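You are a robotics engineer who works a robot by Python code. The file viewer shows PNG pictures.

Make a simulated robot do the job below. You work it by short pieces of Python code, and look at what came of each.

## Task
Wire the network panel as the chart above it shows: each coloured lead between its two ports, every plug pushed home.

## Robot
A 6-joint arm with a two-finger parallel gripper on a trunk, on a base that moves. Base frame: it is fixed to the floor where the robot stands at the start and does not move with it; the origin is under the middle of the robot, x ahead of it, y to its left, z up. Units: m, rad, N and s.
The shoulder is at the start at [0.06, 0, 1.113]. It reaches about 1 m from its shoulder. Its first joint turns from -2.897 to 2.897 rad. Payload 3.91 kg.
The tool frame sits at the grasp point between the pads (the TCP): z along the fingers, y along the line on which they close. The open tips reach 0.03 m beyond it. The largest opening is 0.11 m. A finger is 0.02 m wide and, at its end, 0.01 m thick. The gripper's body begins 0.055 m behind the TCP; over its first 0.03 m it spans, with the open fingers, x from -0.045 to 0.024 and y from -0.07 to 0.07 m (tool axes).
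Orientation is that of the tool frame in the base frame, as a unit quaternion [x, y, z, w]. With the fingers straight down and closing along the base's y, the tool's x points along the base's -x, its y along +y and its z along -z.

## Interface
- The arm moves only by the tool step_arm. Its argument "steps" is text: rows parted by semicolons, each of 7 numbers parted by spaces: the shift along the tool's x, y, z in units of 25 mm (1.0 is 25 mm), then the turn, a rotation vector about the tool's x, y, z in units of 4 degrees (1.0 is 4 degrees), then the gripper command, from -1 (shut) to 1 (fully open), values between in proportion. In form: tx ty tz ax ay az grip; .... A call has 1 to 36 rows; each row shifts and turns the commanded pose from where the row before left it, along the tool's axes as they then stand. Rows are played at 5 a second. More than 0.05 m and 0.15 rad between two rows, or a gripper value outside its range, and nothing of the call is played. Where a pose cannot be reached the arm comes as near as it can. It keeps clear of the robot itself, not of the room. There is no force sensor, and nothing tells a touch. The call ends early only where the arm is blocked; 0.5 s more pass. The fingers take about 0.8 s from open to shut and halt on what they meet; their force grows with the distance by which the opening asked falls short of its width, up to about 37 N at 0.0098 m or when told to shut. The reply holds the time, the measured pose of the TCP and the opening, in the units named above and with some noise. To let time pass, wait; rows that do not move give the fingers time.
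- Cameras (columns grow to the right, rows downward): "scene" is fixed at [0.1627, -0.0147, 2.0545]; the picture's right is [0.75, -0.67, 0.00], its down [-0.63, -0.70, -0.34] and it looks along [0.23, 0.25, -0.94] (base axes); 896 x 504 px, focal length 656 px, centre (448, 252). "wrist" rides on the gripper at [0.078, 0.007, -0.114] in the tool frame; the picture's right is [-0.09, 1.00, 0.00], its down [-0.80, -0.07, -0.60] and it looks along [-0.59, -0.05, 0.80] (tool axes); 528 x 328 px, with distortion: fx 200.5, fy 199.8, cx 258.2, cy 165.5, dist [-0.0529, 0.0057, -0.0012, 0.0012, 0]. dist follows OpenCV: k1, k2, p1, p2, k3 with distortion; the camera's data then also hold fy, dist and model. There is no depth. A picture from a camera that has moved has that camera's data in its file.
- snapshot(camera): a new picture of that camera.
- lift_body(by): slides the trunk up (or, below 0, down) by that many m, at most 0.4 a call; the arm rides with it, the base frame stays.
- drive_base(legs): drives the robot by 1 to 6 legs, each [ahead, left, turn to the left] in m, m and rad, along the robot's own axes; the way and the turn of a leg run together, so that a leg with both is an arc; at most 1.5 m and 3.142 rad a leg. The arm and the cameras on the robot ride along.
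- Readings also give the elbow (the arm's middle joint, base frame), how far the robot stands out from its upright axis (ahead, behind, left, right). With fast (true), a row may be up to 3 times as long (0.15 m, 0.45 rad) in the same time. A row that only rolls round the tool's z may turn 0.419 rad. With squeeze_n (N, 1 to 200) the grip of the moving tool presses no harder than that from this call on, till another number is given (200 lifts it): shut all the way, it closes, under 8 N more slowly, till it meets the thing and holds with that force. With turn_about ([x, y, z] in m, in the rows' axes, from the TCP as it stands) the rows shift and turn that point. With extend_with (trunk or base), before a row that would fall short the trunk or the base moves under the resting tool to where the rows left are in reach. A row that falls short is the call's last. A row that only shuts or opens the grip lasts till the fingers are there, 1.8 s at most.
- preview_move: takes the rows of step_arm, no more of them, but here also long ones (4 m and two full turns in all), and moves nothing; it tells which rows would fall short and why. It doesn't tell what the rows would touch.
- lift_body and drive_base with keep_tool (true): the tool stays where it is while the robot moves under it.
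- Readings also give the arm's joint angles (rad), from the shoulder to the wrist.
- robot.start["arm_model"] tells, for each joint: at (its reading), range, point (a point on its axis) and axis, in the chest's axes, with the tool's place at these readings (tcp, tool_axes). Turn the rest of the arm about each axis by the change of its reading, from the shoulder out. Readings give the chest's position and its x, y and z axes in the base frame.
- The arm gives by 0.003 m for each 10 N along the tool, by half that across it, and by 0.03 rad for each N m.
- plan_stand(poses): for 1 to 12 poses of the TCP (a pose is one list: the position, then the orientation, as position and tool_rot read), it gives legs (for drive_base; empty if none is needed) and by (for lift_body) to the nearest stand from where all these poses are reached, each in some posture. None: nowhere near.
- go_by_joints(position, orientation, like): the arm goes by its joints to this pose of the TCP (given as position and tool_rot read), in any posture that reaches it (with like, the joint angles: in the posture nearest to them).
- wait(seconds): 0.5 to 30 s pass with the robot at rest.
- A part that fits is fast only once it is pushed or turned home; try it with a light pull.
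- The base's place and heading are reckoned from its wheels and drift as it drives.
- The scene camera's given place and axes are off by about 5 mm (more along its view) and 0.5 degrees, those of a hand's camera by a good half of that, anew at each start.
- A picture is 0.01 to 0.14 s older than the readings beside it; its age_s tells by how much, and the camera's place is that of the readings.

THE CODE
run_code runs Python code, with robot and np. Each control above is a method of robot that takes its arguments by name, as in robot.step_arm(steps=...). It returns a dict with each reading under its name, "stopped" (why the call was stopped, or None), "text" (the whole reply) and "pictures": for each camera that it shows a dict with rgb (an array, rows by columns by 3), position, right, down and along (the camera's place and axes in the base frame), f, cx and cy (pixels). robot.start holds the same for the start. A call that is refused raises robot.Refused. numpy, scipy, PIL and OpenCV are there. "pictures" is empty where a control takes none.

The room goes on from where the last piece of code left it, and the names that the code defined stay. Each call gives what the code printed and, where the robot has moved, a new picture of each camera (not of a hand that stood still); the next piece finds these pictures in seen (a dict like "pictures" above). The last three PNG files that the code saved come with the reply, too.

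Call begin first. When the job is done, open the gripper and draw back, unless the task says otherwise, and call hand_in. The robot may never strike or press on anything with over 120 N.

Request:
begin()

```text
The code runs in /workdir/runs/start0.
clock: 0.0
position: [0.026, 0.3279, 1.3076]
tool_rot: [0.0, 1.0, 0.0, 0.0]
opening: 0.1102
joint angles: [-1.873, 0.023, 0.0, 1.497, 0.0, 1.621, 1.873]
elbow: [0.0738, -0.0372, 1.5425]
trunk travel left (down, up): [-0.528, 0.012]
robot x, y, heading: [-0.0044, -0.0017, -0.006]
stands out: [0.28, 0.28, 0.398, 0.28]
chest position: [-0.0005, 0.0003, 1.1121]
chest axes: [[1.0, 0.0, 0.0006], [0.0, 1.0, -0.0006], [-0.0006, 0.0006, 1.0]]
at 0 s; pictures: scene, wrist
```

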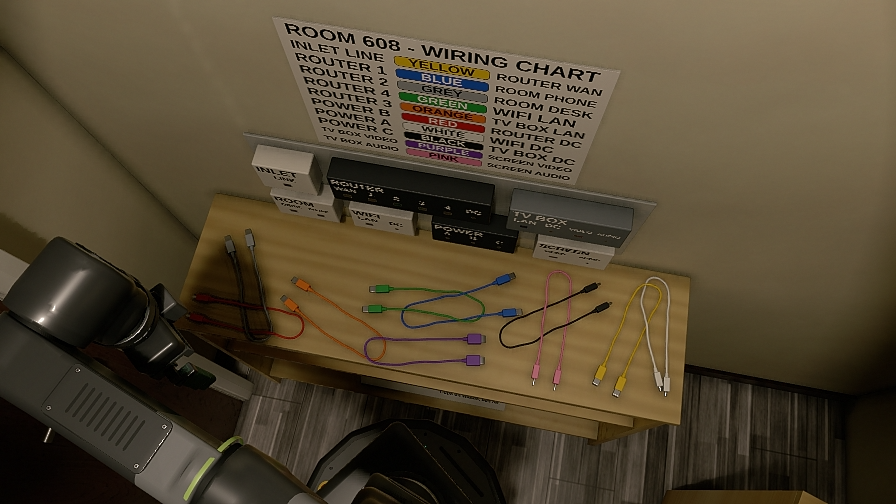

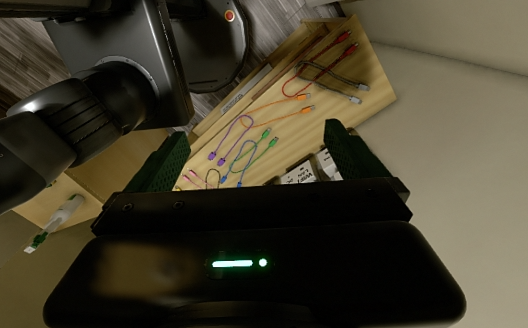

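```python
import numpy as np, cv2, time
from PIL import Image
print({k:v for k,v in robot.start.items() if k not in('pictures',)})
for k,p in robot.start['pictures'].items():
    print(k,{a:b for a,b in p.items() if a!='rgb'})
im=robot.start['pictures']['scene']['rgb']
Image.fromarray(im[0:290,230:680]).resize((1800,1160),Image.LANCZOS).save('a.png')
Image.fromarray(im[190:450,170:700]).resize((1855,910),Image.LANCZOS).save('b.png')
```

```text
{'stopped': None, 'text': 'clock: 0.0\nposition: [0.026, 0.3279, 1.3076]\ntool_rot: [0.0, 1.0, 0.0, 0.0]\nopening: 0.1102\njoint angles: [-1.873, 0.023, 0.0, 1.497, 0.0, 1.621, 1.873]\nelbow: [0.0738, -0.0372, 1.5425]\ntrunk travel left (down, up): [-0.528, 0.012]\nrobot x, y, heading: [-0.0044, -0.0017, -0.006]\nstands out: [0.28, 0.28, 0.398, 0.28]\nchest position: [-0.0005, 0.0003, 1.1121]\nchest axes: [[1.0, 0.0, 0.0006], [0.0, 1.0, -0.0006], [-0.0006, 0.0006, 1.0]]', 'clock': 0.0, 'position': [0.026, 0.3279, 1.3076], 'tool_rot': [0.0, 1.0, 0.0, 0.0], 'opening': 0.1102, 'joint angles': [-1.873, 0.023, 0.0, 1.497, 0.0, 1.621, 1.873], 'elbow': [0.0738, -0.0372, 1.5425], 'trunk travel left (down, up)': [-0.528, 0.012], 'robot x, y, heading': [-0.0044, -0.0017, -0.006], 'stands out': [0.28, 0.28, 0.398, 0.28], 'chest position': [-0.0005, 0.0003, 1.1121], 'chest axes': [[1.0, 0.0, 0.0006], [0.0, 1.0, -0.0006], [-0.0006, 0.0006, 1.0]], 'arm_model': {'at': [-1.87309, 0.02286, 0.0, 1.49732, 0.0, 1.62141, 1.87291], 'range': [[-2.86234, 2.86234], [-1.46608, 2.05949], [0.0, 0.0], [0.03491, 2.6529], [-2.86234, 2.86234], [-2.00713, 2.00713], [-3.00197, 3.00197]], 'point': [[0.0606, -0.0006, -0.1799], [0.0607, -0.0007, 0.0001], [0.0599, 0.002, 0.129], [0.0729, -0.0393, 0.4311], [0.0379, 0.0729, 0.3871], [0.0273, 0.3257, 0.3996], [0.0272, 0.3258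, 0.3296]], 'axis': [[-0.0006, 0.0006, -1.0], [-0.9547, -0.2977, 0.0004], [0.0, 0.0, 0.0], [-0.9547, -0.2977, 0.0004], [-0.2973, 0.9534, 0.0514], [-0.9547, -0.2977, 0.0004], [-0.0006, 0.0006, -1.0]], 'slides': [False, False, False, False, False, False, False], 'tcp': [0.0272, 0.3258, 0.1946], 'tool_axes': [[-1.0, 0.0, 0.0006], [0.0, 1.0, 0.0006], [-0.0006, 0.0006, -1.0]]}}
scene {'position': array([ 0.1627, -0.0147,  2.0545]), 'right': array([ 0.7465, -0.6654,  0.    ]), 'down': array([-0.6258, -0.702 , -0.3399]), 'along': array([ 0.2262,  0.2537, -0.9405]), 'f': 655.6, 'cx': 448.0, 'cy': 252.0, 'age_s': 0.063}
wrist {'position': array([-0.0532,  0.3337,  1.4212]), 'right': array([ 0.0877,  0.9961, -0.0018]), 'down': array([ 0.7998, -0.0693,  0.5963]), 'along': array([ 0.5938, -0.0538, -0.8028]), 'f': 200.5, 'cx': 258.2, 'cy': 165.5, 'fy': 199.8, 'dist': array([-0.0529,  0.0057, -0.0012,  0.0012,  0.    ]), 'model': 'radial', 'age_s': 0.024}
at 0 s; pictures: a.png, b.png
```

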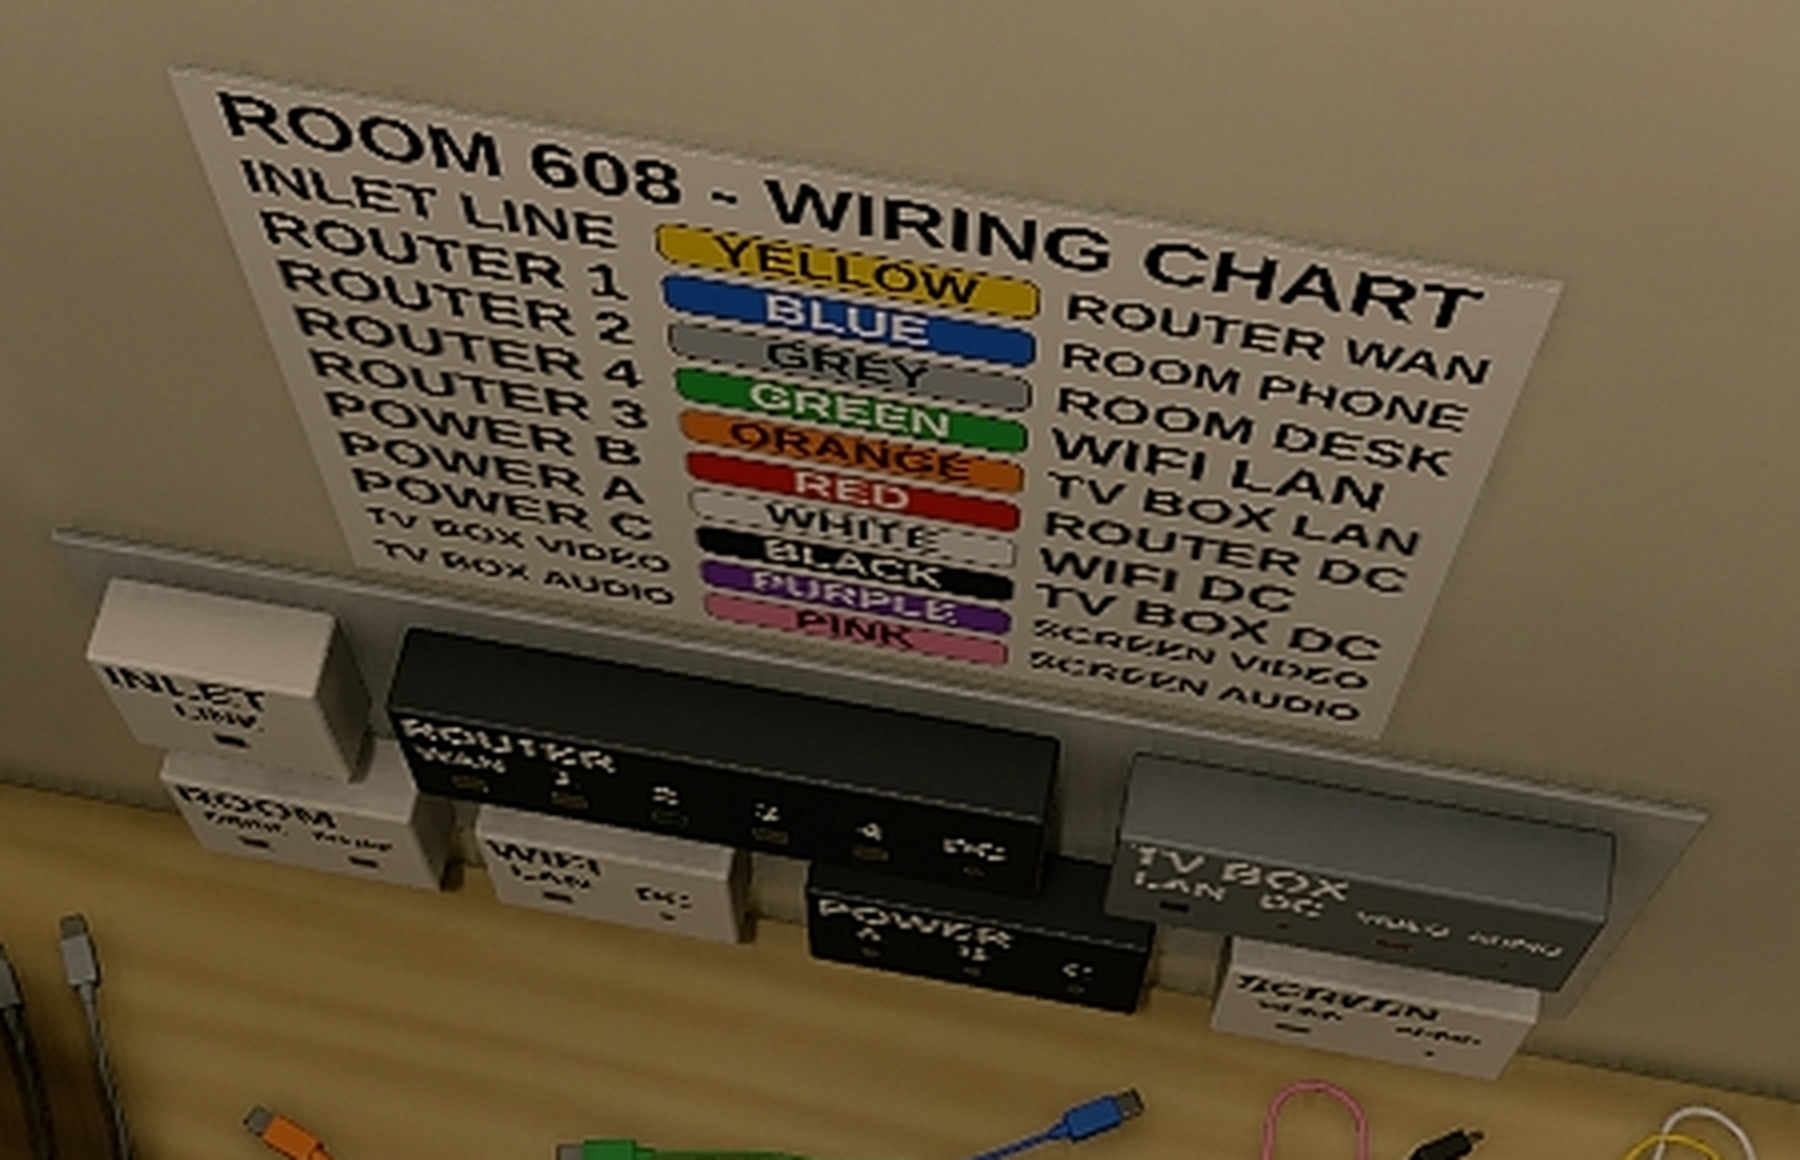

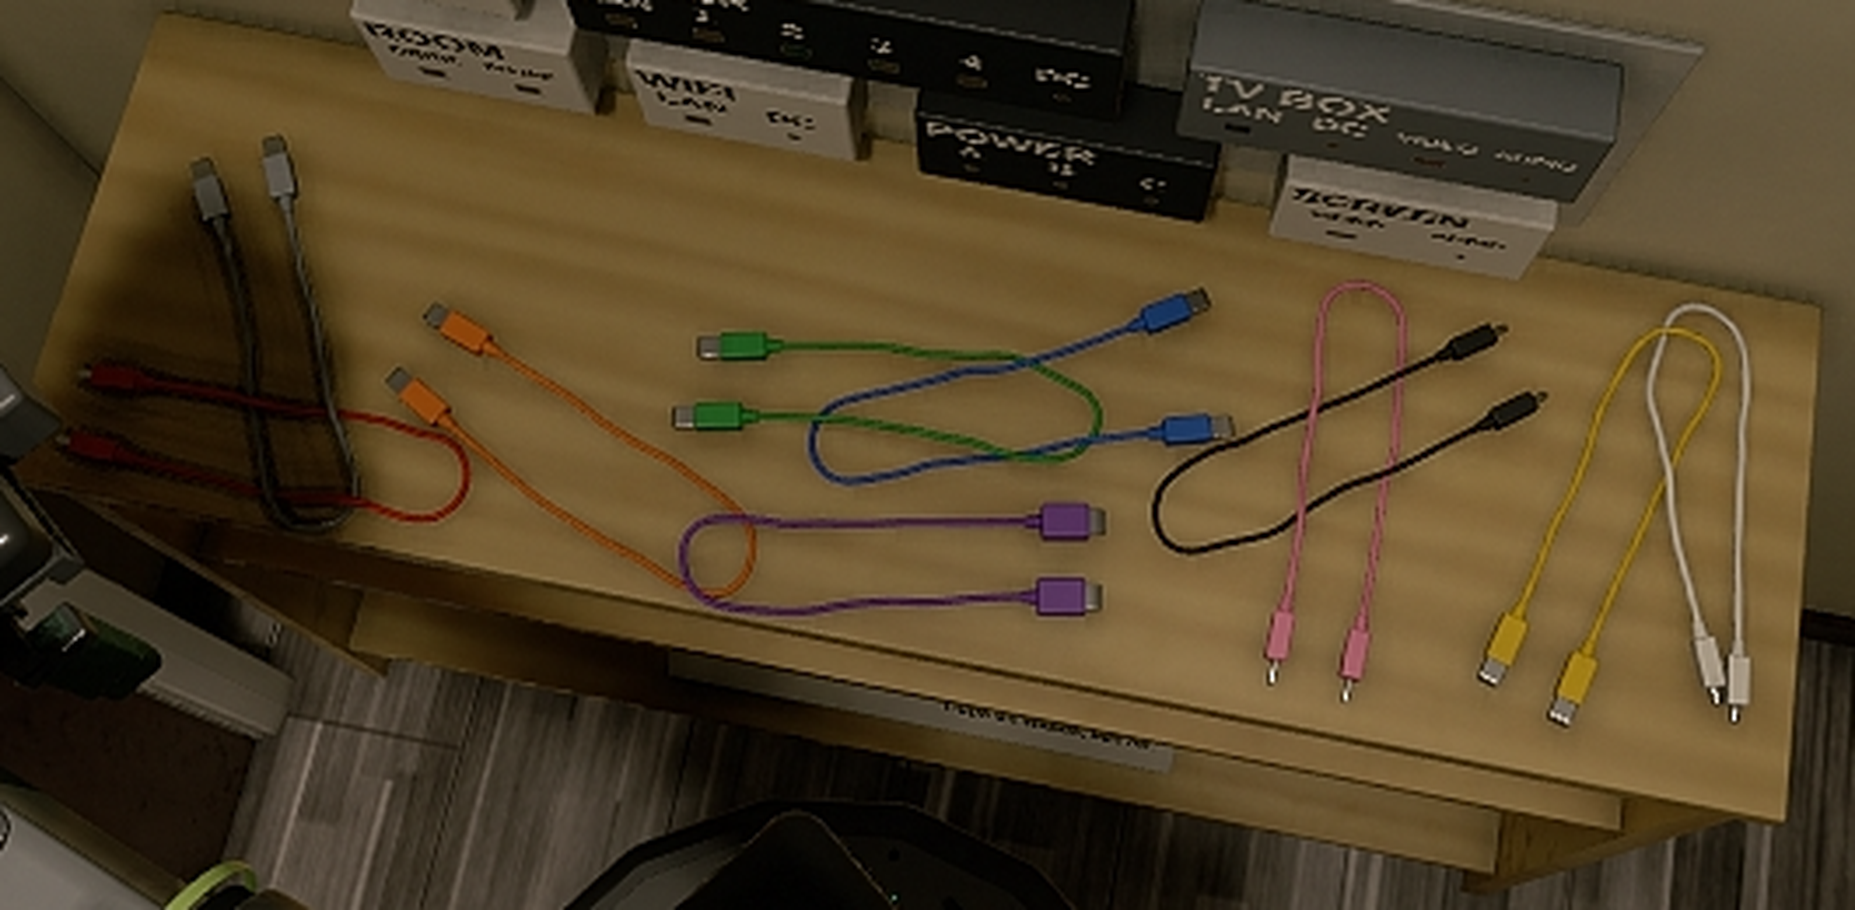

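```python
from scipy.spatial.transform import Rotation as Rot
np.set_printoptions(precision=4,suppress=True,linewidth=160)
def camR(p):
    R=np.array([p['right'],p['down'],p['along']],float).T
    u,s,vt=np.linalg.svd(R); return u@vt
def Kof(p): return np.array([[p['f'],0,p['cx']],[0,p.get('fy',p['f']),p['cy']],[0,0,1.]])
def Dof(p): return np.array(p.get('dist',np.zeros(5)),float)
def ray(p,uv):
    x=cv2.undistortPointsIter(np.array(uv,float).reshape(-1,1,2),Kof(p),Dof(p),None,None,(3,50,1e-9)).reshape(2)
    d=camR(p)@np.array([x[0],x[1],1]); return np.array(p['position'],float),d/np.linalg.norm(d)
def proj(p,X):
    X=np.array(X,float).reshape(-1,3); Xc=(X-p['position'])@camR(p)
    uv,_=cv2.projectPoints(Xc,np.zeros(3),np.zeros(3),Kof(p),Dof(p)); return uv.reshape(-1,2)
def onz(p,uv,z):
    o,d=ray(p,uv); return o+d*(z-o[2])/d[2]
def tri(obs):
    A=np.zeros((3,3));b=np.zeros(3)
    rs=[ray(p,uv) for p,uv in obs]
    for o,d in rs:
        M=np.eye(3)-np.outer(d,d);A+=M;b+=M@o
    X=np.linalg.solve(A,b)
    return X,[float(np.linalg.norm(np.cross(X-o,d))) for o,d in rs]
S0=robot.start['pictures']['scene'];W0=robot.start['pictures']['wrist']
for a,b in [((249,238),(361,87)),((229,243),(354,100)),((301,284),(309,109)),((476,339),(221,161)),((216,194),(397,98)),((380,289),(273,142))]:
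    print(tri([(S0,a),(W0,b)]))
Image.fromarray(W0['rgb']).resize((1584,984),Image.LANCZOS).save('a.png')
```

```text
(array([0.1825, 0.6963, 0.6505]), [0.0026205555890440177, 0.0026205555890442423])
(array([0.1436, 0.579 , 0.895 ]), [0.007168752514570762, 0.0071687525145708525])
(array([0.2008, 0.4763, 0.7836]), [0.0014968178635978375, 0.0014968178635978507])
(array([0.385 , 0.152 , 0.7869]), [0.00420321252643714, 0.0042032125264370905])
(array([0.1866, 0.7601, 0.781 ]), [0.003145219453659346, 0.0031452194536590295])
(array([0.3107, 0.3551, 0.7955]), [0.0017055416596115428, 0.0017055416596116187])
at 0 s; pictures: a.png
```

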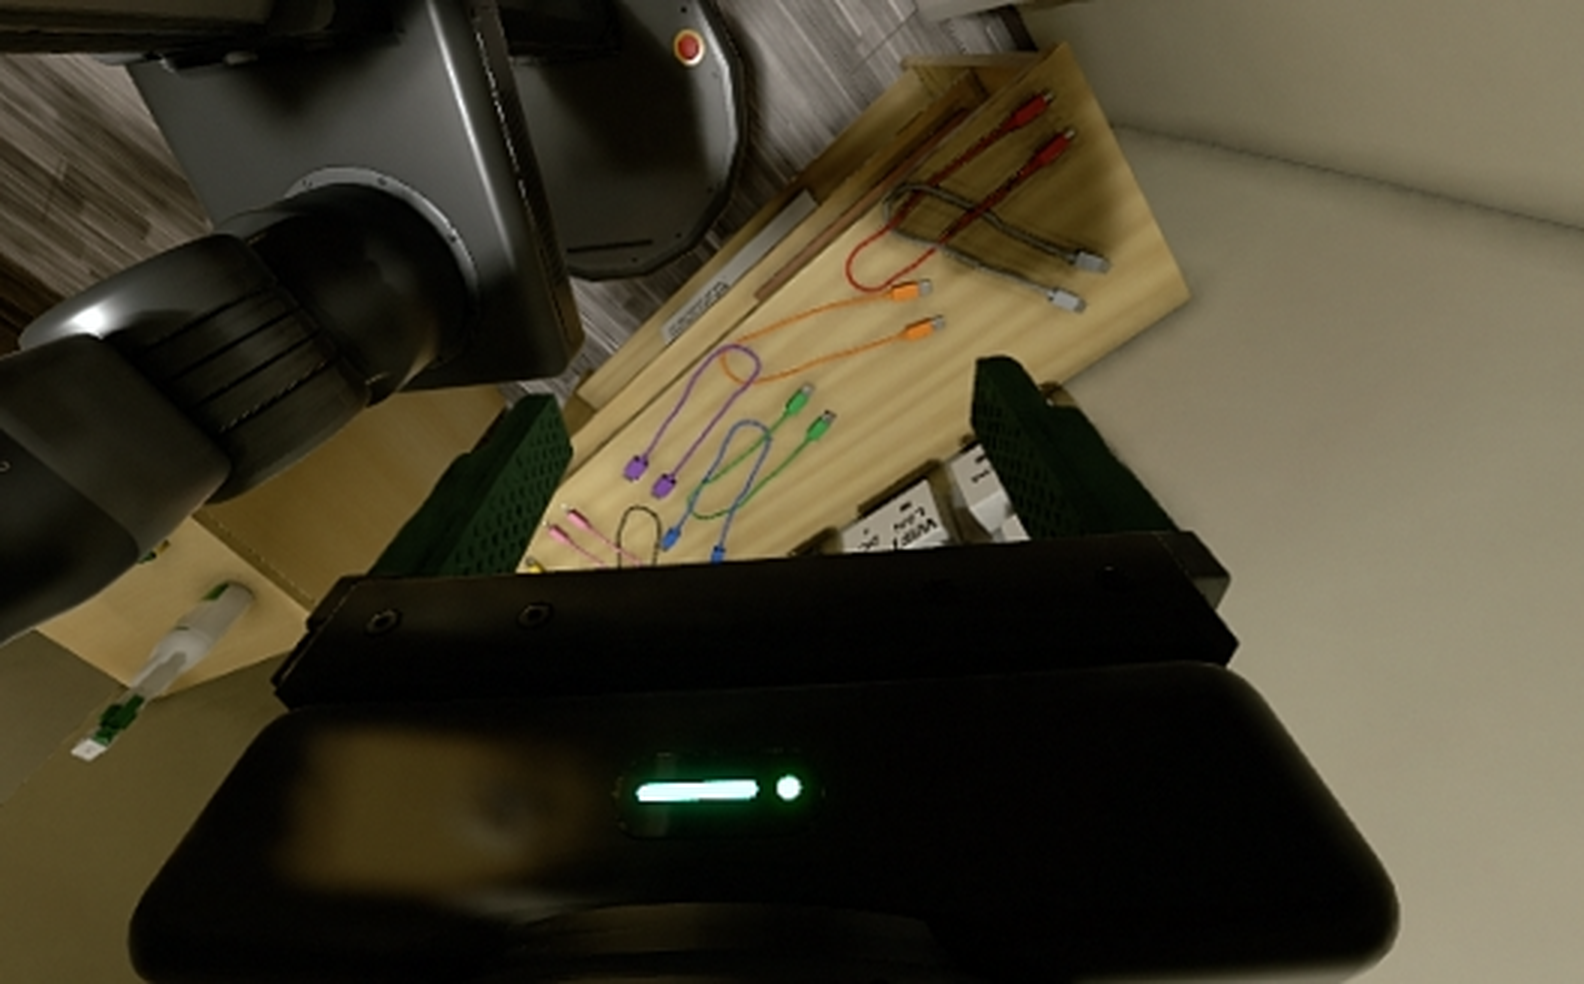

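```python
for uv in [(216,194),(690,277),(680,424),(179,300),(260,346),(400,380)]:
    print(uv,onz(S0,uv,0.78))
a=onz(S0,(216,194),.78);b=onz(S0,(690,277),.78)
d=(b-a);print(np.linalg.norm(d),np.degrees(np.arctan2(d[1],d[0])))
im=S0['rgb']
Image.fromarray(im[370:430,400:520]).resize((1200,600),Image.LANCZOS).save('a.png')
```

```text
(216, 194) [0.187  0.7571 0.78  ]
(690, 277) [ 0.8015 -0.0397  0.78  ]
(680, 424) [ 0.5664 -0.2201  0.78  ]
(179, 300) [-0.0035  0.6129  0.78  ]
(260, 346) [0.0627 0.4283 0.78  ]
(400, 380) [0.2252 0.1946 0.78  ]
1.006160125378738 -52.36085276094
at 0 s; pictures: a.png
```

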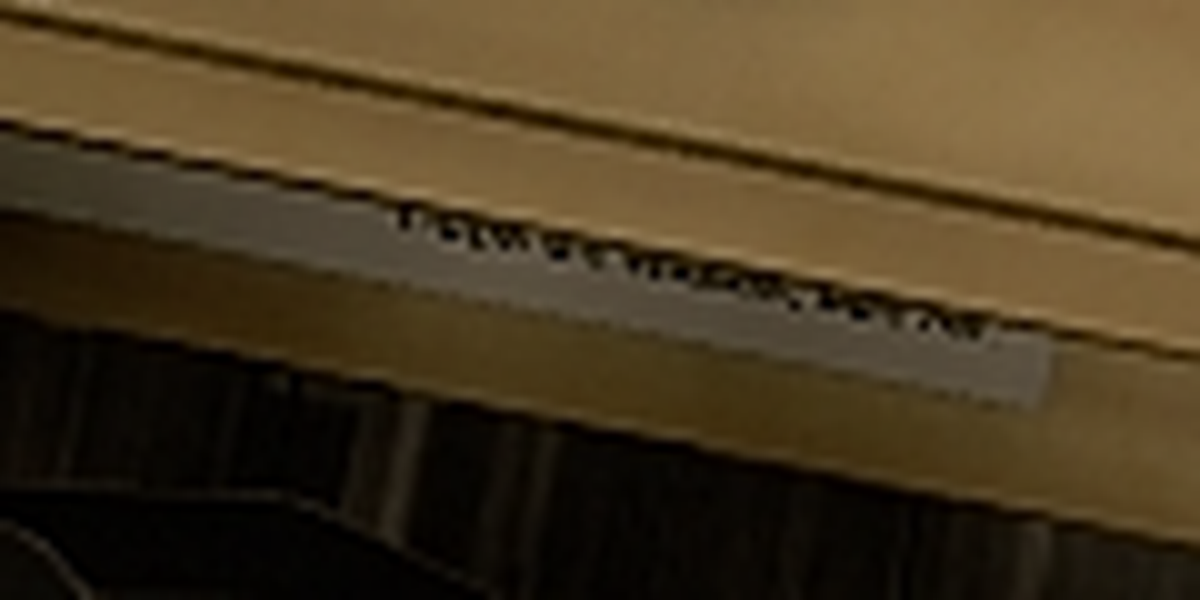

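```python
AM=robot.start['arm_model']
def fk(q,chest=np.array([-0.0005,0.0003,1.1121]),pts=False):
    T=np.eye(4);P=[]
    for i in range(7):
        p=np.array(AM['point'][i]);P.append((T@np.r_[p,1])[:3]+chest)
        if i==2: continue
        a=np.array(AM['axis'][i]);a=a/np.linalg.norm(a)
        R=Rot.from_rotvec(a*(q[i]-AM['at'][i])).as_matrix()
        M=np.eye(4);M[:3,:3]=R;M[:3,3]=p-R@p;T=T@M
    pos=(T@np.r_[AM['tcp'],1])[:3]+chest; R=T[:3,:3]@np.array(AM['tool_axes']).T
    return (pos,R,np.array(P)) if pts else (pos,R)
print(fk(robot.start['joint angles']))
rs=[]
for i in range(6):
    r=robot.wait(seconds=0.5); rs.append(r['position']+r['tool_rot']+[r['opening']]+r['joint angles']+r['chest position'])
print(np.array(rs)); print(r['text'])
r=robot.snapshot(camera='wrist'); print(r.keys()); print(r['text']); print({a:b for a,b in r['pictures']['wrist'].items() if a!='rgb'})
print([m for m in dir(robot) if not m.startswith('_')])
```

```text
(array([0.0267, 0.3263, 1.3068]), array([[-1.    ,  0.0002, -0.0008],
       [ 0.0002,  1.    ,  0.0012],
       [ 0.0008,  0.0012, -1.    ]]))
[[ 0.026   0.3281  1.3073  0.      1.     -0.001   0.001   0.1102 -1.873   0.024   0.      1.497   0.      1.621   1.873  -0.0005  0.0003  1.1121]
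 [ 0.026   0.3281  1.3073  0.      1.     -0.001   0.001   0.1102 -1.873   0.024   0.      1.497   0.      1.621   1.873  -0.0005  0.0003  1.1121]
 [ 0.026   0.3281  1.3073  0.      1.     -0.001   0.001   0.1102 -1.873   0.024   0.      1.497   0.      1.621   1.873  -0.0005  0.0003  1.1121]
 [ 0.026   0.3281  1.3073  0.      1.     -0.001   0.001   0.1102 -1.873   0.024   0.      1.497   0.      1.621   1.873  -0.0005  0.0003  1.1121]
 [ 0.026   0.3281  1.3073  0.      1.     -0.001   0.001   0.1102 -1.873   0.024   0.      1.497   0.      1.621   1.873  -0.0005  0.0003  1.1121]
 [ 0.026   0.3281  1.3073  0.      1.     -0.001   0.001   0.1102 -1.873   0.024   0.      1.497   0.      1.621   1.873  -0.0005  0.0003  1.1121]]
clock: 3.1
position: [0.026, 0.3281, 1.3073]
tool_rot: [0.0, 1.0, -0.001, 0.001]
opening: 0.1102
joint angles: [-1.873, 0.024, 0.0, 1.497, 0.0, 1.621, 1.873]
elbow: [0.0738, -0.0372, 1.5425]
trunk travel left (down, up): [-0.528, 0.012]
robot x, y, heading: [-0.0044, -0.0017, -0.006]
stands out: [0.28, 0.28, 0.398, 0.28]
chest position: [-0.0005, 0.0003, 1.1121]
chest axes: [[1.0, 0.0, 0.0006], [0.0, 1.0, -0.0006], [-0.0006, 0.0006, 1.0]]
dict_keys(['stopped', 'text', 'taken', 'pictures'])
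taken
{'position': array([-0.0533,  0.3339,  1.4208]), 'right': array([ 0.0877,  0.9961, -0.0024]), 'down': array([ 0.7994, -0.0689,  0.5968]), 'along': array([ 0.5944, -0.0542, -0.8023]), 'f': 200.5, 'cx': 258.2, 'cy': 165.5, 'fy': 199.8, 'dist': array([-0.0529,  0.0057, -0.0012,  0.0012,  0.    ]), 'model': 'radial', 'age_s': 0.047}
['Refused', 'start']
at 3 s; pictures: scene, wrist
```

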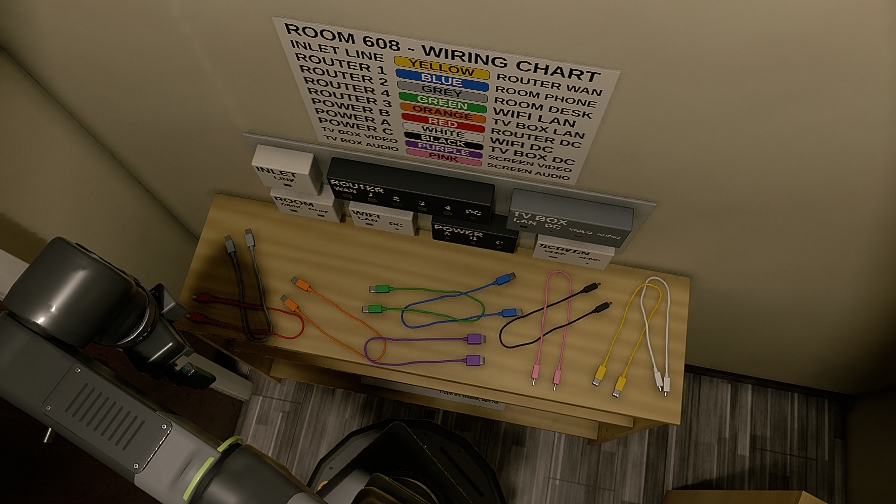

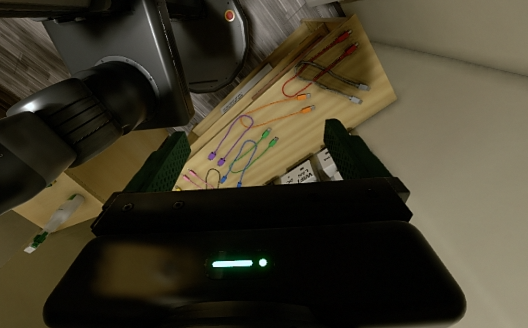

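```python
PSI=np.radians(37.6); RP=Rot.from_euler('z',PSI).as_matrix()  # panel frame -> base
def toP(p):
    q=dict(p)
    for k in('position','right','down','along'): q[k]=RP.T@np.array(p[k],float)
    return q
def Rt(yaw,tilt,roll=0):
    y,t=np.radians([yaw,tilt]); d=np.array([np.cos(y),np.sin(y),0]);Z=np.array([0,0,1.])
    z=np.sin(t)*d-np.cos(t)*Z; x=-np.cos(t)*d-np.sin(t)*Z
    return Rot.from_rotvec(d*np.radians(roll)).as_matrix()@np.array([x,np.cross(z,x),z]).T
class St: pass
G=St(); G.grip=1.0; G.log=[]
def upd(r):
    G.r=r; G.p=RP.T@np.array(r['position']); G.R=RP.T@Rot.from_quat(r['tool_rot']).as_matrix(); G.q=np.array(r['joint angles']); G.open=r['opening']
    if r.get('pictures'):
        G.pics={k:toP(v) for k,v in r['pictures'].items()}
        if 'wrist' in G.pics: G.pics['wrist'].update(tp=G.p.copy(),tR=G.R.copy(),q=G.q.copy(),open=G.open)
upd(robot.wait(seconds=0.5)); G.cp=G.p.copy(); G.cR=G.R.copy()
def mkrows(way,p,R,g,v=0.03,w=0.12):
    rows=[];poses=[]
    for wp in way:
        p1,R1=np.array(wp[0],float),wp[1]; g1=wp[2] if len(wp)>2 and wp[2] is not None else g
        rv=Rot.from_matrix(R.T@R1).as_rotvec()
        n=max(1,int(np.ceil(max(np.linalg.norm(p1-p)/v,np.linalg.norm(rv)/w)-1e-9)))
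        dp=(p1-p)/n
        for i in range(n):
            rows.append(list(R.T@dp/0.025)+list(np.degrees(rv/n)/4)+[g1])
            p=p+dp;R=R@Rot.from_rotvec(rv/n).as_matrix(); poses.append((p,R,g1))
        g=g1
    return rows,poses
def txt(rows): return ';'.join(' '.join('%.5f'%x for x in r) for r in rows)
def err():
    return (G.p-G.cp)*1000, np.degrees(Rot.from_matrix(G.R@G.cR.T).as_rotvec())
def move(way,v=0.03,w=0.12,quiet=False,**kw):
    rows,poses=mkrows(way,G.cp,G.cR,G.grip,v,w)
    for i in range(0,len(rows),36):
        r=robot.step_arm(steps=txt(rows[i:i+36]),**kw); upd(r)
        G.cp,G.cR,G.grip=poses[min(i+36,len(rows))-1]
        if r['stopped']:
            print('STOPPED',r['stopped']); print(r['text']); return False
    if not quiet: print('at',G.p,'err',*err(),'open',G.open)
    return True
def prev(way,v=0.15,w=0.4):
    rows,_=mkrows(way,G.cp,G.cR,G.grip,v,w); return robot.preview_move(steps=txt(rows))['text']
print(G.p,G.R)
way=[((0.30,0.0,1.20),Rt(0,10))]
print(prev(way))
move(way); print(G.r['text'])
```

```text
[0.2208 0.2441 1.3073] [[-0.7923  0.6101  0.0004]
 [ 0.6101  0.7923 -0.0028]
 [-0.002  -0.002  -1.    ]]
every row is in reach
at [0.3005 0.     1.1986] err [ 0.5448  0.0304 -1.4   ] [0.4689 0.0214 0.1473] open 0.1102
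clock: 6.0
position: [0.2381, 0.1834, 1.1986]
tool_rot: [-0.322, 0.943, 0.032, 0.081]
opening: 0.1102
joint angles: [-1.115, -0.19, 0.0, 1.99, -0.075, 1.183, 0.478]
elbow: [0.0006, -0.1186, 1.5259]
joints allow a turn about the tool's z of: [2.443, -3.491]
trunk travel left (down, up): [-0.528, 0.012]
robot x, y, heading: [-0.0044, -0.0017, -0.006]
stands out: [0.289, 0.28, 0.28, 0.28]
chest position: [-0.0015, 0.0004, 1.1124]
chest axes: [[1.0, 0.0, 0.0004], [0.0, 1.0, 0.0], [-0.0004, 0.0, 1.0]]
at 6 s; pictures: scene, wrist
```

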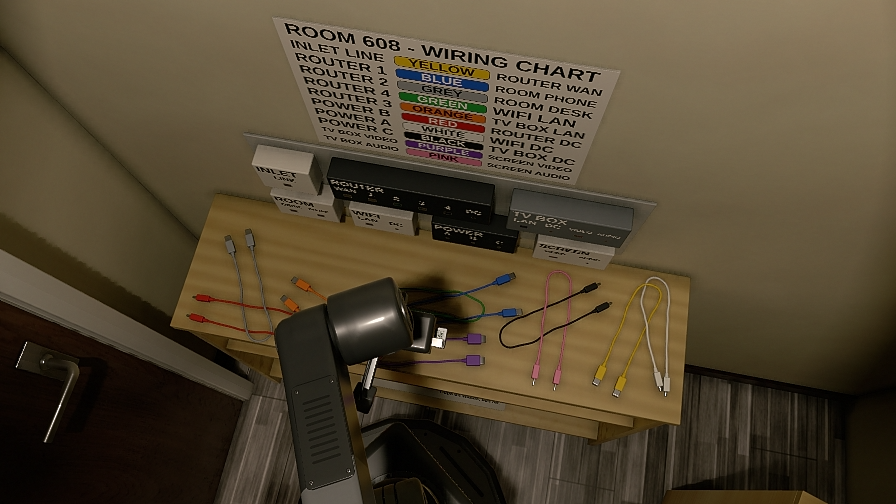

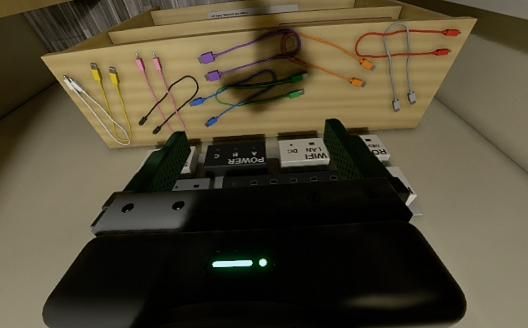

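```python
S=toP(seen['scene']);W=toP(seen['wrist'])
def onx(p,uv,x):
    o,d=ray(p,uv); return o+d*(x-o[0])/d[0]
for a,b in [((170,326),(476,18)),((216,194),(414,128)),((690,277),(113,147)),((680,424),(41,57)),((413,235),(280,140)),((515,253),(209,143))]:
    print(tri([(S,a),(W,b)]))
print('corner',onx(S,(100,146),0.61),onx(S,(20,70),0.61))
print('door base',onz(S,(250,400),0),onz(S,(225,490),0))
for uv in [(252,163),(309,173),(268,188),(318,195),(287,185),(294,211),(321,215),(369,224),(397,229),(553,257),(587,263),(523,227),(606,241),(347,196),(473,217)]:
    print(uv,onx(S,uv,0.565))
```

```text
(array([0.3117, 0.4765, 0.8047]), [0.0011548713853993047, 0.001154871385399324])
(array([0.6022, 0.4743, 0.8028]), [0.001083284353920273, 0.0010832843539201357])
(array([ 0.6108, -0.5248,  0.7713]), [0.00361476933445888, 0.003614769334458837])
(array([ 0.3075, -0.5168,  0.7904]), [0.005337873741328717, 0.005337873741328812])
(array([0.5687, 0.0455, 0.8538]), [0.0017469574900115575, 0.0017469574900116035])
(array([ 0.5739, -0.1607,  0.8369]), [0.0013160719589371047, 0.0013160719589371782])
corner [0.61   0.6691 0.9273] [0.61   0.675  1.1713]
door base [0.2601 0.5363 0.    ] [-0.0047  0.534   0.    ]
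(252, 163) [0.565  0.3082 1.0693]
(309, 173) [0.565  0.2095 1.0686]
(268, 188) [0.565  0.3062 0.9728]
(318, 195) [0.565  0.2109 0.9808]
(287, 185) [0.565  0.2635 1.0018]
(294, 211) [0.565  0.2786 0.8797]
(321, 215) [0.565  0.2236 0.8838]
(369, 224) [0.565  0.1285 0.8808]
(397, 229) [0.565  0.0731 0.8805]
(553, 257) [ 0.565  -0.2303  0.8777]
(587, 263) [ 0.565  -0.2953  0.8776]
(523, 227) [ 0.565  -0.1597  0.9973]
(606, 241) [ 0.565  -0.3039  0.9991]
(347, 196) [0.565  0.1546 0.9992]
(473, 217) [ 0.565  -0.0712  1.0031]
at 6 s; pictures: none, as the robot has not moved
```

```python
PICS=[]
def snap(n=1):
    upd(robot.wait(seconds=0.5))
    ims=[]
    for i in range(n):
        p=toP(robot.snapshot(camera='wrist')['pictures']['wrist']); ims.append(p['rgb'].astype(np.float32))
    p['rgb']=np.clip(np.mean(ims,0)+.5,0,255).astype(np.uint8)
    p.update(tp=G.p.copy(),tR=G.R.copy(),q=G.q.copy(),open=G.open,cp=G.cp.copy(),cR=G.cR.copy(),id=len(PICS)); PICS.append(p); return p
def ssnap(n=1):
    ims=[]
    for i in range(n):
        p=toP(robot.snapshot(camera='scene')['pictures']['scene']); ims.append(p['rgb'].astype(np.float32))
    p['rgb']=np.clip(np.mean(ims,0)+.5,0,255).astype(np.uint8); return p
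def crop(p,box,s,gamma=1.0,flip=False):
    x0,y0,x1,y1=[int(round(b)) for b in box]
    im=Image.fromarray(p['rgb'] if isinstance(p,dict) else p).crop((x0,y0,x1,y1)).resize((int((x1-x0)*s),int((y1-y0)*s)),Image.BICUBIC)
    a=np.array(im)
    if gamma!=1: a=(255*(a/255.)**gamma).astype(np.uint8)
    return np.ascontiguousarray(a[::-1,::-1]) if flip else a
def save(a,n='a.png'): Image.fromarray(a).save(n)
way=[((0.44,0.0,1.02),Rt(0,45)),((0.44,0.22,1.0),Rt(0,45)),((0.44,-0.27,1.0),Rt(0,45))]
print(prev(way))
ims=[]
for y in (0.0,0.22,-0.25):
    move([((0.44,y,1.0),Rt(0,45))]); p=snap(3); print(G.q)
    ims.append(crop(p,(64,0,464,200),3,0.8,True))
save(np.vstack(ims))
```

```text
would fall short: row 2, 3, 6, 7, 8 (row 2: the arm can't take that pose from this posture; short by 0.081 m and 0.227 rad; another posture of the arm reaches the last pose; with extend_with the robot looks for a place from which the rows are in reach)
at [0.3893 0.0009 1.0716] err [-50.6564   0.9389  71.6   ] [ 0.1065 12.9542  0.0689] open 0.1102
[-0.805  0.192  0.     2.398 -1.604  0.075  1.73 ]
at [0.3904 0.2224 1.0737] err [-49.6144   2.4036  73.7   ] [ 0.0166 12.8302  0.1894] open 0.1102
[-1.592  0.396  0.     2.086 -1.016  0.525  1.799]
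at [ 0.3905 -0.2523  1.0718] err [-49.5026  -2.2563  71.8   ] [ 0.2175 12.7592  0.2726] open 0.1102
[ 0.183  0.353  0.     2.173 -2.039 -0.464  1.326]
at 16 s; pictures: scene, wrist, a.png
```

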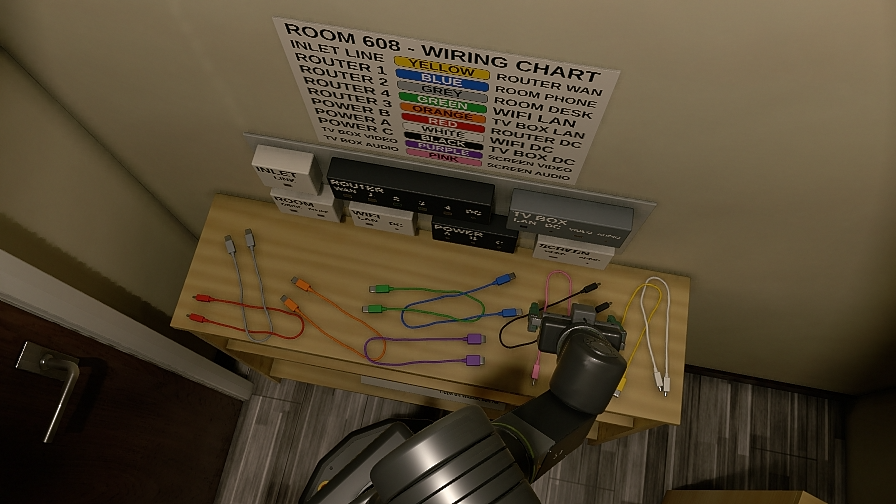

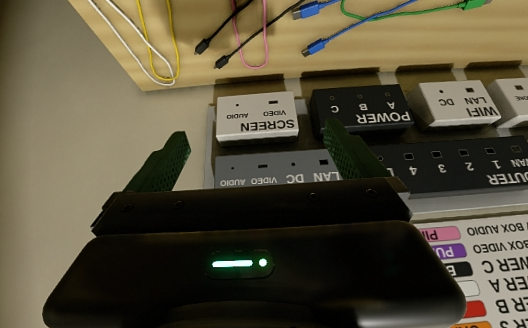

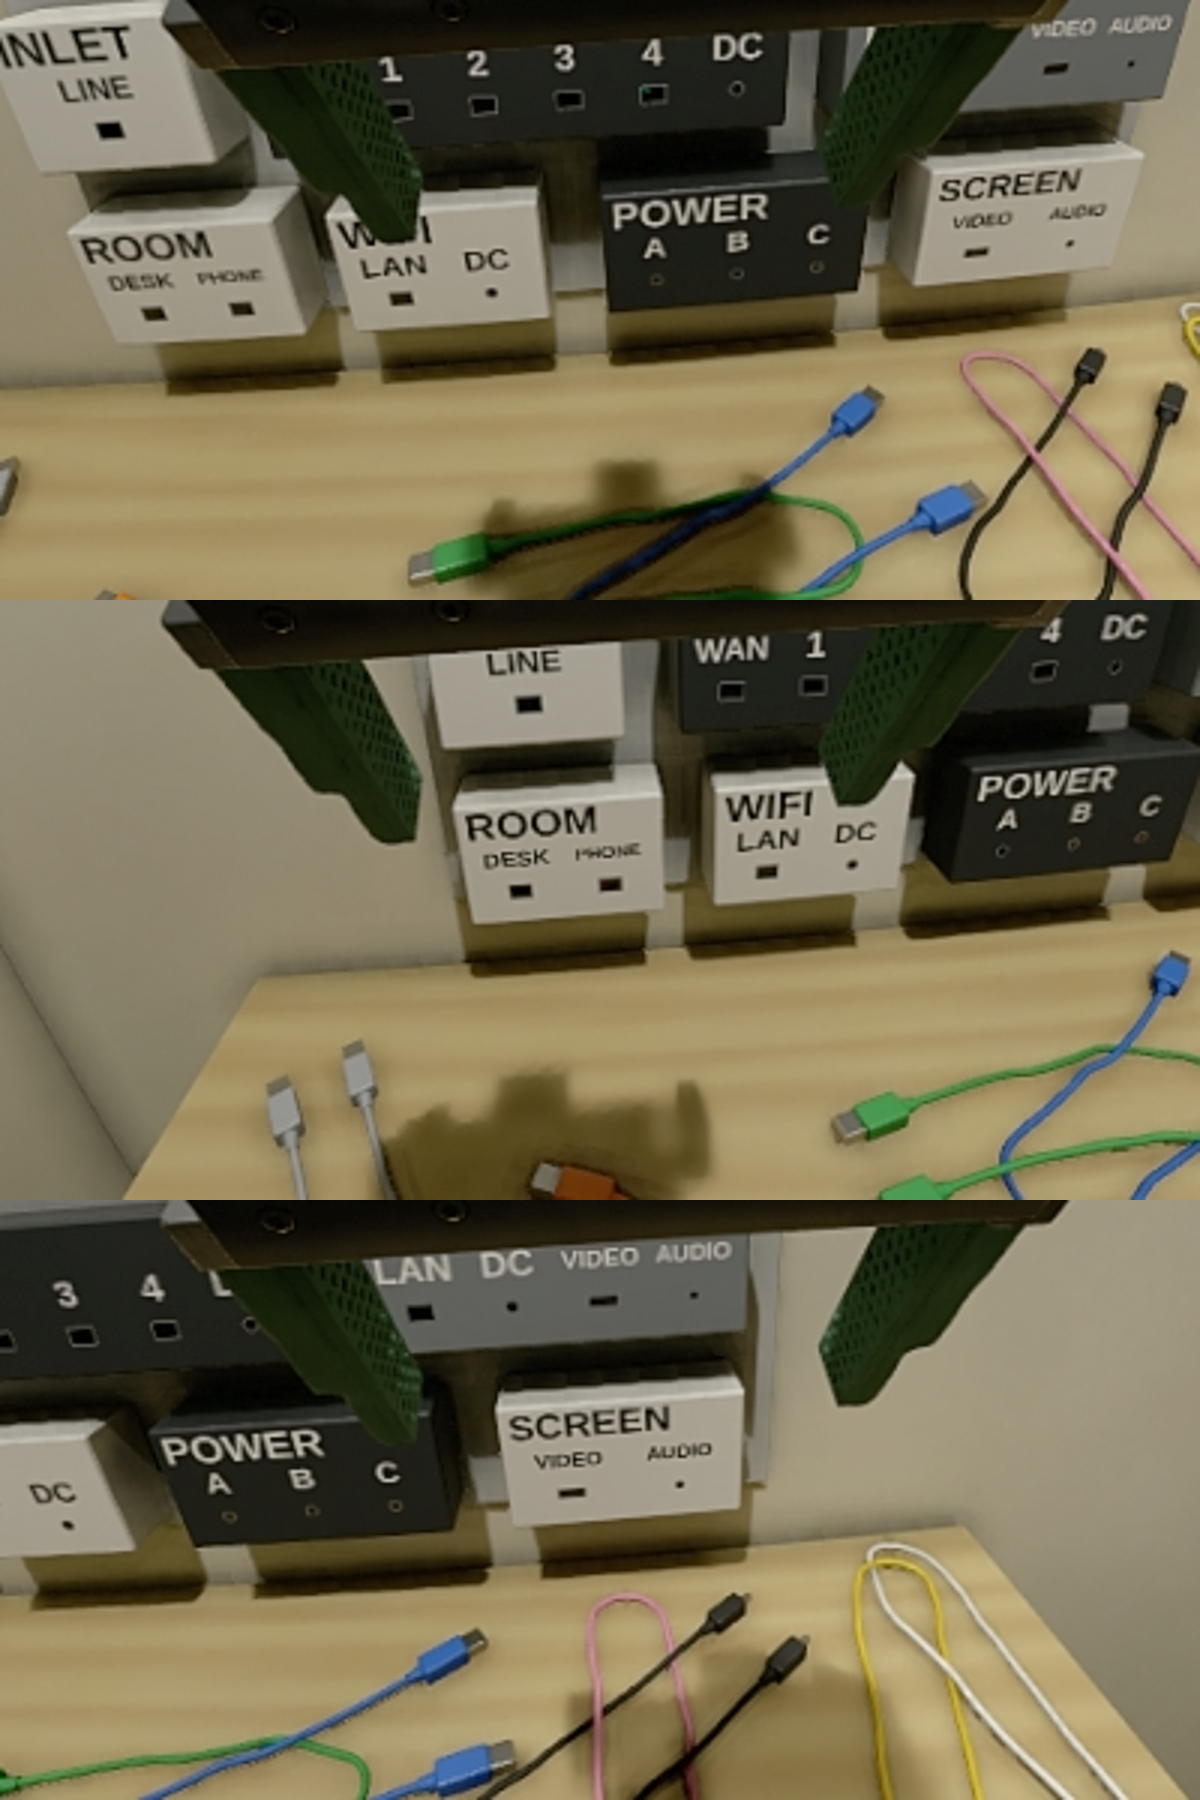

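```python
G.cp=G.p.copy();G.cR=G.R.copy()
CH0=np.array([-0.0005,0.0003,1.1121])
_AX=[np.array(a)/(np.linalg.norm(a)+1e-12) for a in AM['axis']];_PT=np.array(AM['point']);_AT=np.array(AM['at']);JR=np.array(AM['range'])
def _rod(a,t):
    K=np.array([[0,-a[2],a[1]],[a[2],0,-a[0]],[-a[1],a[0],0]]);return np.eye(3)+np.sin(t)*K+(1-np.cos(t))*K@K
def fkP(q,cz):
    R=RP.T.copy();t=RP.T@np.array([CH0[0],CH0[1],cz]);P=[];A=[]
    for i in range(7):
        P.append(R@_PT[i]+t);A.append(R@_AX[i])
        if i==2: continue
        Ri=_rod(_AX[i],q[i]-_AT[i]); t=t+R@(_PT[i]-Ri@_PT[i]);R=R@Ri
    return R@np.array(AM['tcp'])+t,R@np.array(AM['tool_axes']).T,np.array(P),np.array(A)
IDX=[0,1,3,4,5,6]
def ik(p,R,q0,cz,it=60):
    q=np.array(q0,float)
    for k in range(it):
        p0,R0,P,A=fkP(q,cz)
        e=np.r_[p-p0,0.3*Rot.from_matrix(R@R0.T).as_rotvec()]
        J=np.array([np.r_[np.cross(A[i],p0-P[i]),0.3*A[i]] for i in IDX]).T
        if np.linalg.norm(e)<1e-4: break
        dq=J.T@np.linalg.solve(J@J.T+1e-4*np.eye(6),e); dq*=min(1,0.3/np.abs(dq).max()); q[IDX]+=dq
    return q,np.linalg.norm(e),np.linalg.svd(J)[1][-1]
def qseed(p,R):
    az=np.arctan2(p[1],p[0]); yaw=np.arctan2(-R[0,1],R[1,1])
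    return np.array([-(az+PSI)-0.15,0,0,1.8,0,1.0,az+0.15-yaw])
print(fkP(G.q,G.r['chest position'][2])[0],G.p)
for cz in (1.11,1.0,0.9,0.8,0.7):
    print('cz',cz)
    for p,yaw,t in [((0.53,0,0.89),0,35),((0.53,0.28,1.01),0,35),((0.53,-0.3,0.89),0,35),((0.42,0,0.89),0,35),((0.4,0,0.82),0,35),((0.38,-0.1,0.82),-90,35),((0.42,0.1,0.82),90,35),((0.38,-0.38,0.82),-170,35)]:
        R=Rt(yaw,t);q,e,s=ik(np.array(p),R,qseed(p,R),cz); print('  ',p,yaw,np.round(q,2),round(e,4),round(s,3))
```

```text
[ 0.3897 -0.2517  1.072 ] [ 0.3907 -0.2522  1.0713]
cz 1.11
   (0.53, 0, 0.89) 0 [-0.9   0.88  0.    1.84  0.67 -0.22 -0.46] 0.0 0.022
   (0.53, 0.28, 1.01) 0 [-1.42  0.75  0.    1.74 -1.18  0.45  1.81] 0.0 0.048
   (0.53, -0.3, 0.89) 0 [-0.09  0.92  0.    1.55  1.18  0.34 -1.64] 0.0001 0.048
   (0.42, 0, 0.89) 0 [-1.03  0.88  0.    2.18  0.42 -0.54 -0.06] 0.0 0.062
   (0.4, 0, 0.82) 0 [-1.07  1.17  0.    2.19  0.33 -0.81  0.12] 0.0 0.093
   (0.38, -0.1, 0.82) -90 [-0.82  1.11  0.    2.15 -1.57  0.6   3.34] 0.0 0.059
   (0.42, 0.1, 0.82) 90 [-0.77  1.06  0.    1.73  1.2   0.66 -2.54] 0.0 0.089
   (0.38, -0.38, 0.82) -170 [-0.14  1.21  0.    1.39 -0.43  1.07  2.76] 0.0 0.134
cz 1.0
   (0.53, 0, 0.89) 0 [-0.83  0.6   0.    2.01 -0.66 -0.01  0.8 ] 0.0363 0.001
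   (0.53, 0.28, 1.01) 0 [-1.47  0.57  0.    1.61 -0.76  0.66  1.36] 0.0 0.079
   (0.53, -0.3, 0.89) 0 [-0.14  0.69  0.    1.59  0.76  0.43 -1.15] 0.0 0.065
   (0.42, 0, 0.89) 0 [-0.66  0.43  0.    2.1   2.16 -0.   -2.15] 0.0001 0.005
   (0.4, 0, 0.82) 0 [-1.05  0.72  0.    2.23  0.54 -0.44 -0.17] 0.0 0.044
   (0.38, -0.1, 0.82) -90 [-0.91  0.78  0.    2.19 -1.11  0.67  2.87] 0.0 0.068
   (0.42, 0.1, 0.82) 90 [-0.81  0.76  0.    1.8   0.98  0.75 -2.22] 0.0 0.105
   (0.38, -0.38, 0.82) -170 [-0.14  0.99  0.    1.44 -0.4   1.23  2.69] 0.0 0.147
cz 0.9
   (0.53, 0, 0.89) 0 [-0.9   0.38  0.    1.96 -0.62  0.25  0.8 ] 0.0 0.028
   (0.53, 0.28, 1.01) 0 [-1.49  0.46  0.    1.44 -0.58  0.89  1.12] 0.0 0.108
   (0.53, -0.3, 0.89) 0 [-0.16  0.51  0.    1.55  0.51  0.59 -0.86] 0.0 0.087
   (0.42, 0, 0.89) 0 [-0.93  0.17  0.    2.29 -1.03  0.18  1.25] 0.0001 0.018
   (0.4, 0, 0.82) 0 [-0.6   0.31  0.    2.19 -3.67 -0.01  3.63] 0.0125 0.005
   (0.38, -0.1, 0.82) -90 [-0.96  0.49  0.    2.13 -0.78  0.89  2.49] 0.0001 0.107
   (0.42, 0.1, 0.82) 90 [-0.83  0.51  0.    1.79  0.8   0.9  -1.93] 0.0 0.125
   (0.38, -0.38, 0.82) -170 [-0.14  0.82  0.    1.41 -0.38  1.42  2.61] 0.0001 0.155
cz 0.8
   (0.53, 0, 0.89) 0 [-0.93  0.22  0.    1.76 -0.28  0.59  0.46] 0.0001 0.073
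   (0.53, 0.28, 1.01) 0 [-1.49  0.4   0.    1.22 -0.49  1.13  0.96] 0.0 0.123
   (0.53, -0.3, 0.89) 0 [-0.17  0.38  0.    1.43  0.38  0.81 -0.68] 0.0 0.111
   (0.42, 0, 0.89) 0 [-1.04 -0.04  0.    2.03 -0.38  0.61  0.64] 0.0 0.067
   (0.4, 0, 0.82) 0 [-1.03  0.04  0.    2.25 -0.67  0.35  0.95] 0.0 0.038
   (0.38, -0.1, 0.82) -90 [-0.98  0.27  0.    2.   -0.63  1.17  2.23] 0.0 0.144
   (0.42, 0.1, 0.82) 90 [-0.84  0.31  0.    1.71  0.68  1.1  -1.69] 0.0 0.143
   (0.38, -0.38, 0.82) -170 [-0.14  0.69  0.    1.32 -0.37  1.63  2.53] 0.0 0.16
cz 0.7
   (0.53, 0, 0.89) 0 [-0.93  0.13  0.    1.55 -0.21  0.88  0.36] 0.0 0.103
   (0.53, 0.28, 1.01) 0 [-1.49  0.41  0.    0.93 -0.45  1.39  0.82] 0.0001 0.117
   (0.53, -0.3, 0.89) 0 [-0.17  0.31  0.    1.25  0.31  1.05 -0.57] 0.0 0.132
   (0.42, 0, 0.89) 0 [-1.05 -0.13  0.    1.79 -0.28  0.93  0.49] 0.0 0.091
   (0.4, 0, 0.82) 0 [-1.07 -0.13  0.    2.   -0.35  0.74  0.62] 0.0 0.075
   (0.38, -0.1, 0.82) -90 [-0.98  0.12  0.    1.82 -0.58  1.44  2.05] 0.0 0.164
   (0.42, 0.1, 0.82) 90 [-0.85  0.18  0.    1.55  0.62  1.33 -1.5 ] 0.0 0.157
   (0.38, -0.38, 0.82) -170 [-0.14  0.6   0.    1.17 -0.39  1.85  2.44] 0.0 0.157
at 16 s; pictures: none, as the robot has not moved
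```

```python
class Halt(Exception): pass
def move(way,v=0.03,w=0.12,quiet=False,check=True,**kw):
    rows,poses=mkrows(way,G.cp,G.cR,G.grip,v,w)
    for i in range(0,len(rows),36):
        t=txt(rows[i:i+36])
        if check:
            pv=robot.preview_move(steps=t)['text']
            if 'every row is in reach' not in pv: raise Halt('preview: '+pv)
        r=robot.step_arm(steps=t,**kw); upd(r)
        G.cp,G.cR,G.grip=poses[min(i+36,len(rows))-1]
        e,a=err()
        if r['stopped'] or 'short' in r['text'] or np.linalg.norm(e)>15:
            print(r['text']); G.cp=G.p.copy();G.cR=G.R.copy(); raise Halt('stopped: %s err %s'%(r['stopped'],e))
    if not quiet: print('at',G.p,'err',np.round(err()[0],2),np.round(err()[1],2),'open',G.open)
    return True
move([((0.39,0.0,1.072),G.cR)]); print(G.q)
move([((0.30,0.0,1.2),Rt(0,10))]); print(G.q)
```

```text
at [0.39   0.0017 1.0737] err [0.03 1.67 1.7 ] [-0.17  0.09 -0.2 ] open 0.1102
[-0.798  0.194  0.     2.395 -1.623  0.075  1.744]
Traceback (most recent call last):
  File "code9", line 18, in <module>
    move([((0.30,0.0,1.2),Rt(0,10))]); print(G.q)
    ~~~~^^^^^^^^^^^^^^^^^^^^^^^^^^^^^
  File "code9", line 9, in move
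    if 'every row is in reach' not in pv: raise Halt('preview: '+pv)
                                          ^^^^^^^^^^^^^^^^^^^^^^^^^^
Halt: preview: would fall short: row 1 (row 1: the arm can't take that pose from this posture; short by 0.025 m and 0.052 rad; another posture of the arm reaches the last pose; with extend_with the robot looks for a place from which the rows are in reach)
at 18 s; pictures: scene, wrist
```

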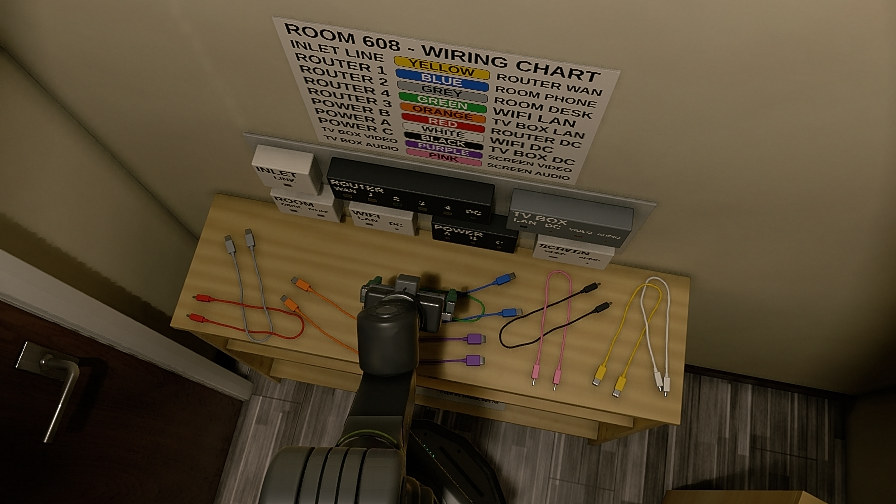

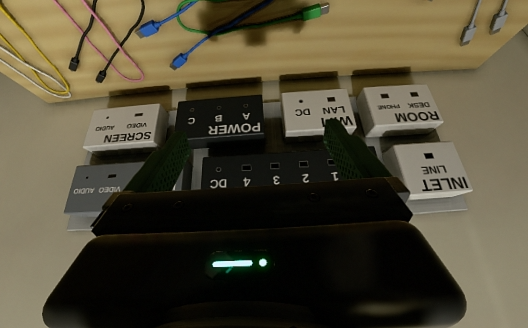

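```python
move([((0.39,0.18,1.072),G.cR)]); print(G.q)
move([((0.36,0.12,1.17),Rt(0,20))]); print(G.q)
r=robot.lift_body(by=-0.39,keep_tool=True); upd(r); print(r['text']); print(err())
```

```text
at [0.3867 0.1829 1.0729] err [-3.26  2.93  0.9 ] [-0.08 -0.09 -0.25] open 0.1102
[-1.511  0.347  0.     2.176 -1.101  0.468  1.826]
at [0.3557 0.121  1.1719] err [-4.29  1.    1.9 ] [0.08 0.27 0.06] open 0.1102
[-1.456  0.038  0.     1.97  -0.311  0.908  0.963]
clock: 27.3
position: [0.2097, 0.3149, 1.1714]
tool_rot: [-0.318, 0.933, 0.056, 0.162]
opening: 0.1102
joint angles: [-1.454, 0.079, 0.0, 0.794, -0.272, 2.009, 0.651]
elbow: [0.056, -0.0154, 1.1551]
trunk travel left (down, up): [-0.138, 0.402]
robot x, y, heading: [-0.0044, -0.0017, -0.006]
stands out: [0.28, 0.28, 0.378, 0.28]
chest position: [-0.0007, 0.0006, 0.7262]
chest axes: [[1.0, 0.0, 0.0003], [0.0, 1.0, -0.0006], [-0.0003, 0.0006, 1.0]]
(array([-1.7221,  1.5446,  1.4   ]), array([0.0837, 0.271 , 0.0567]))
at 27 s; pictures: scene, wrist
```

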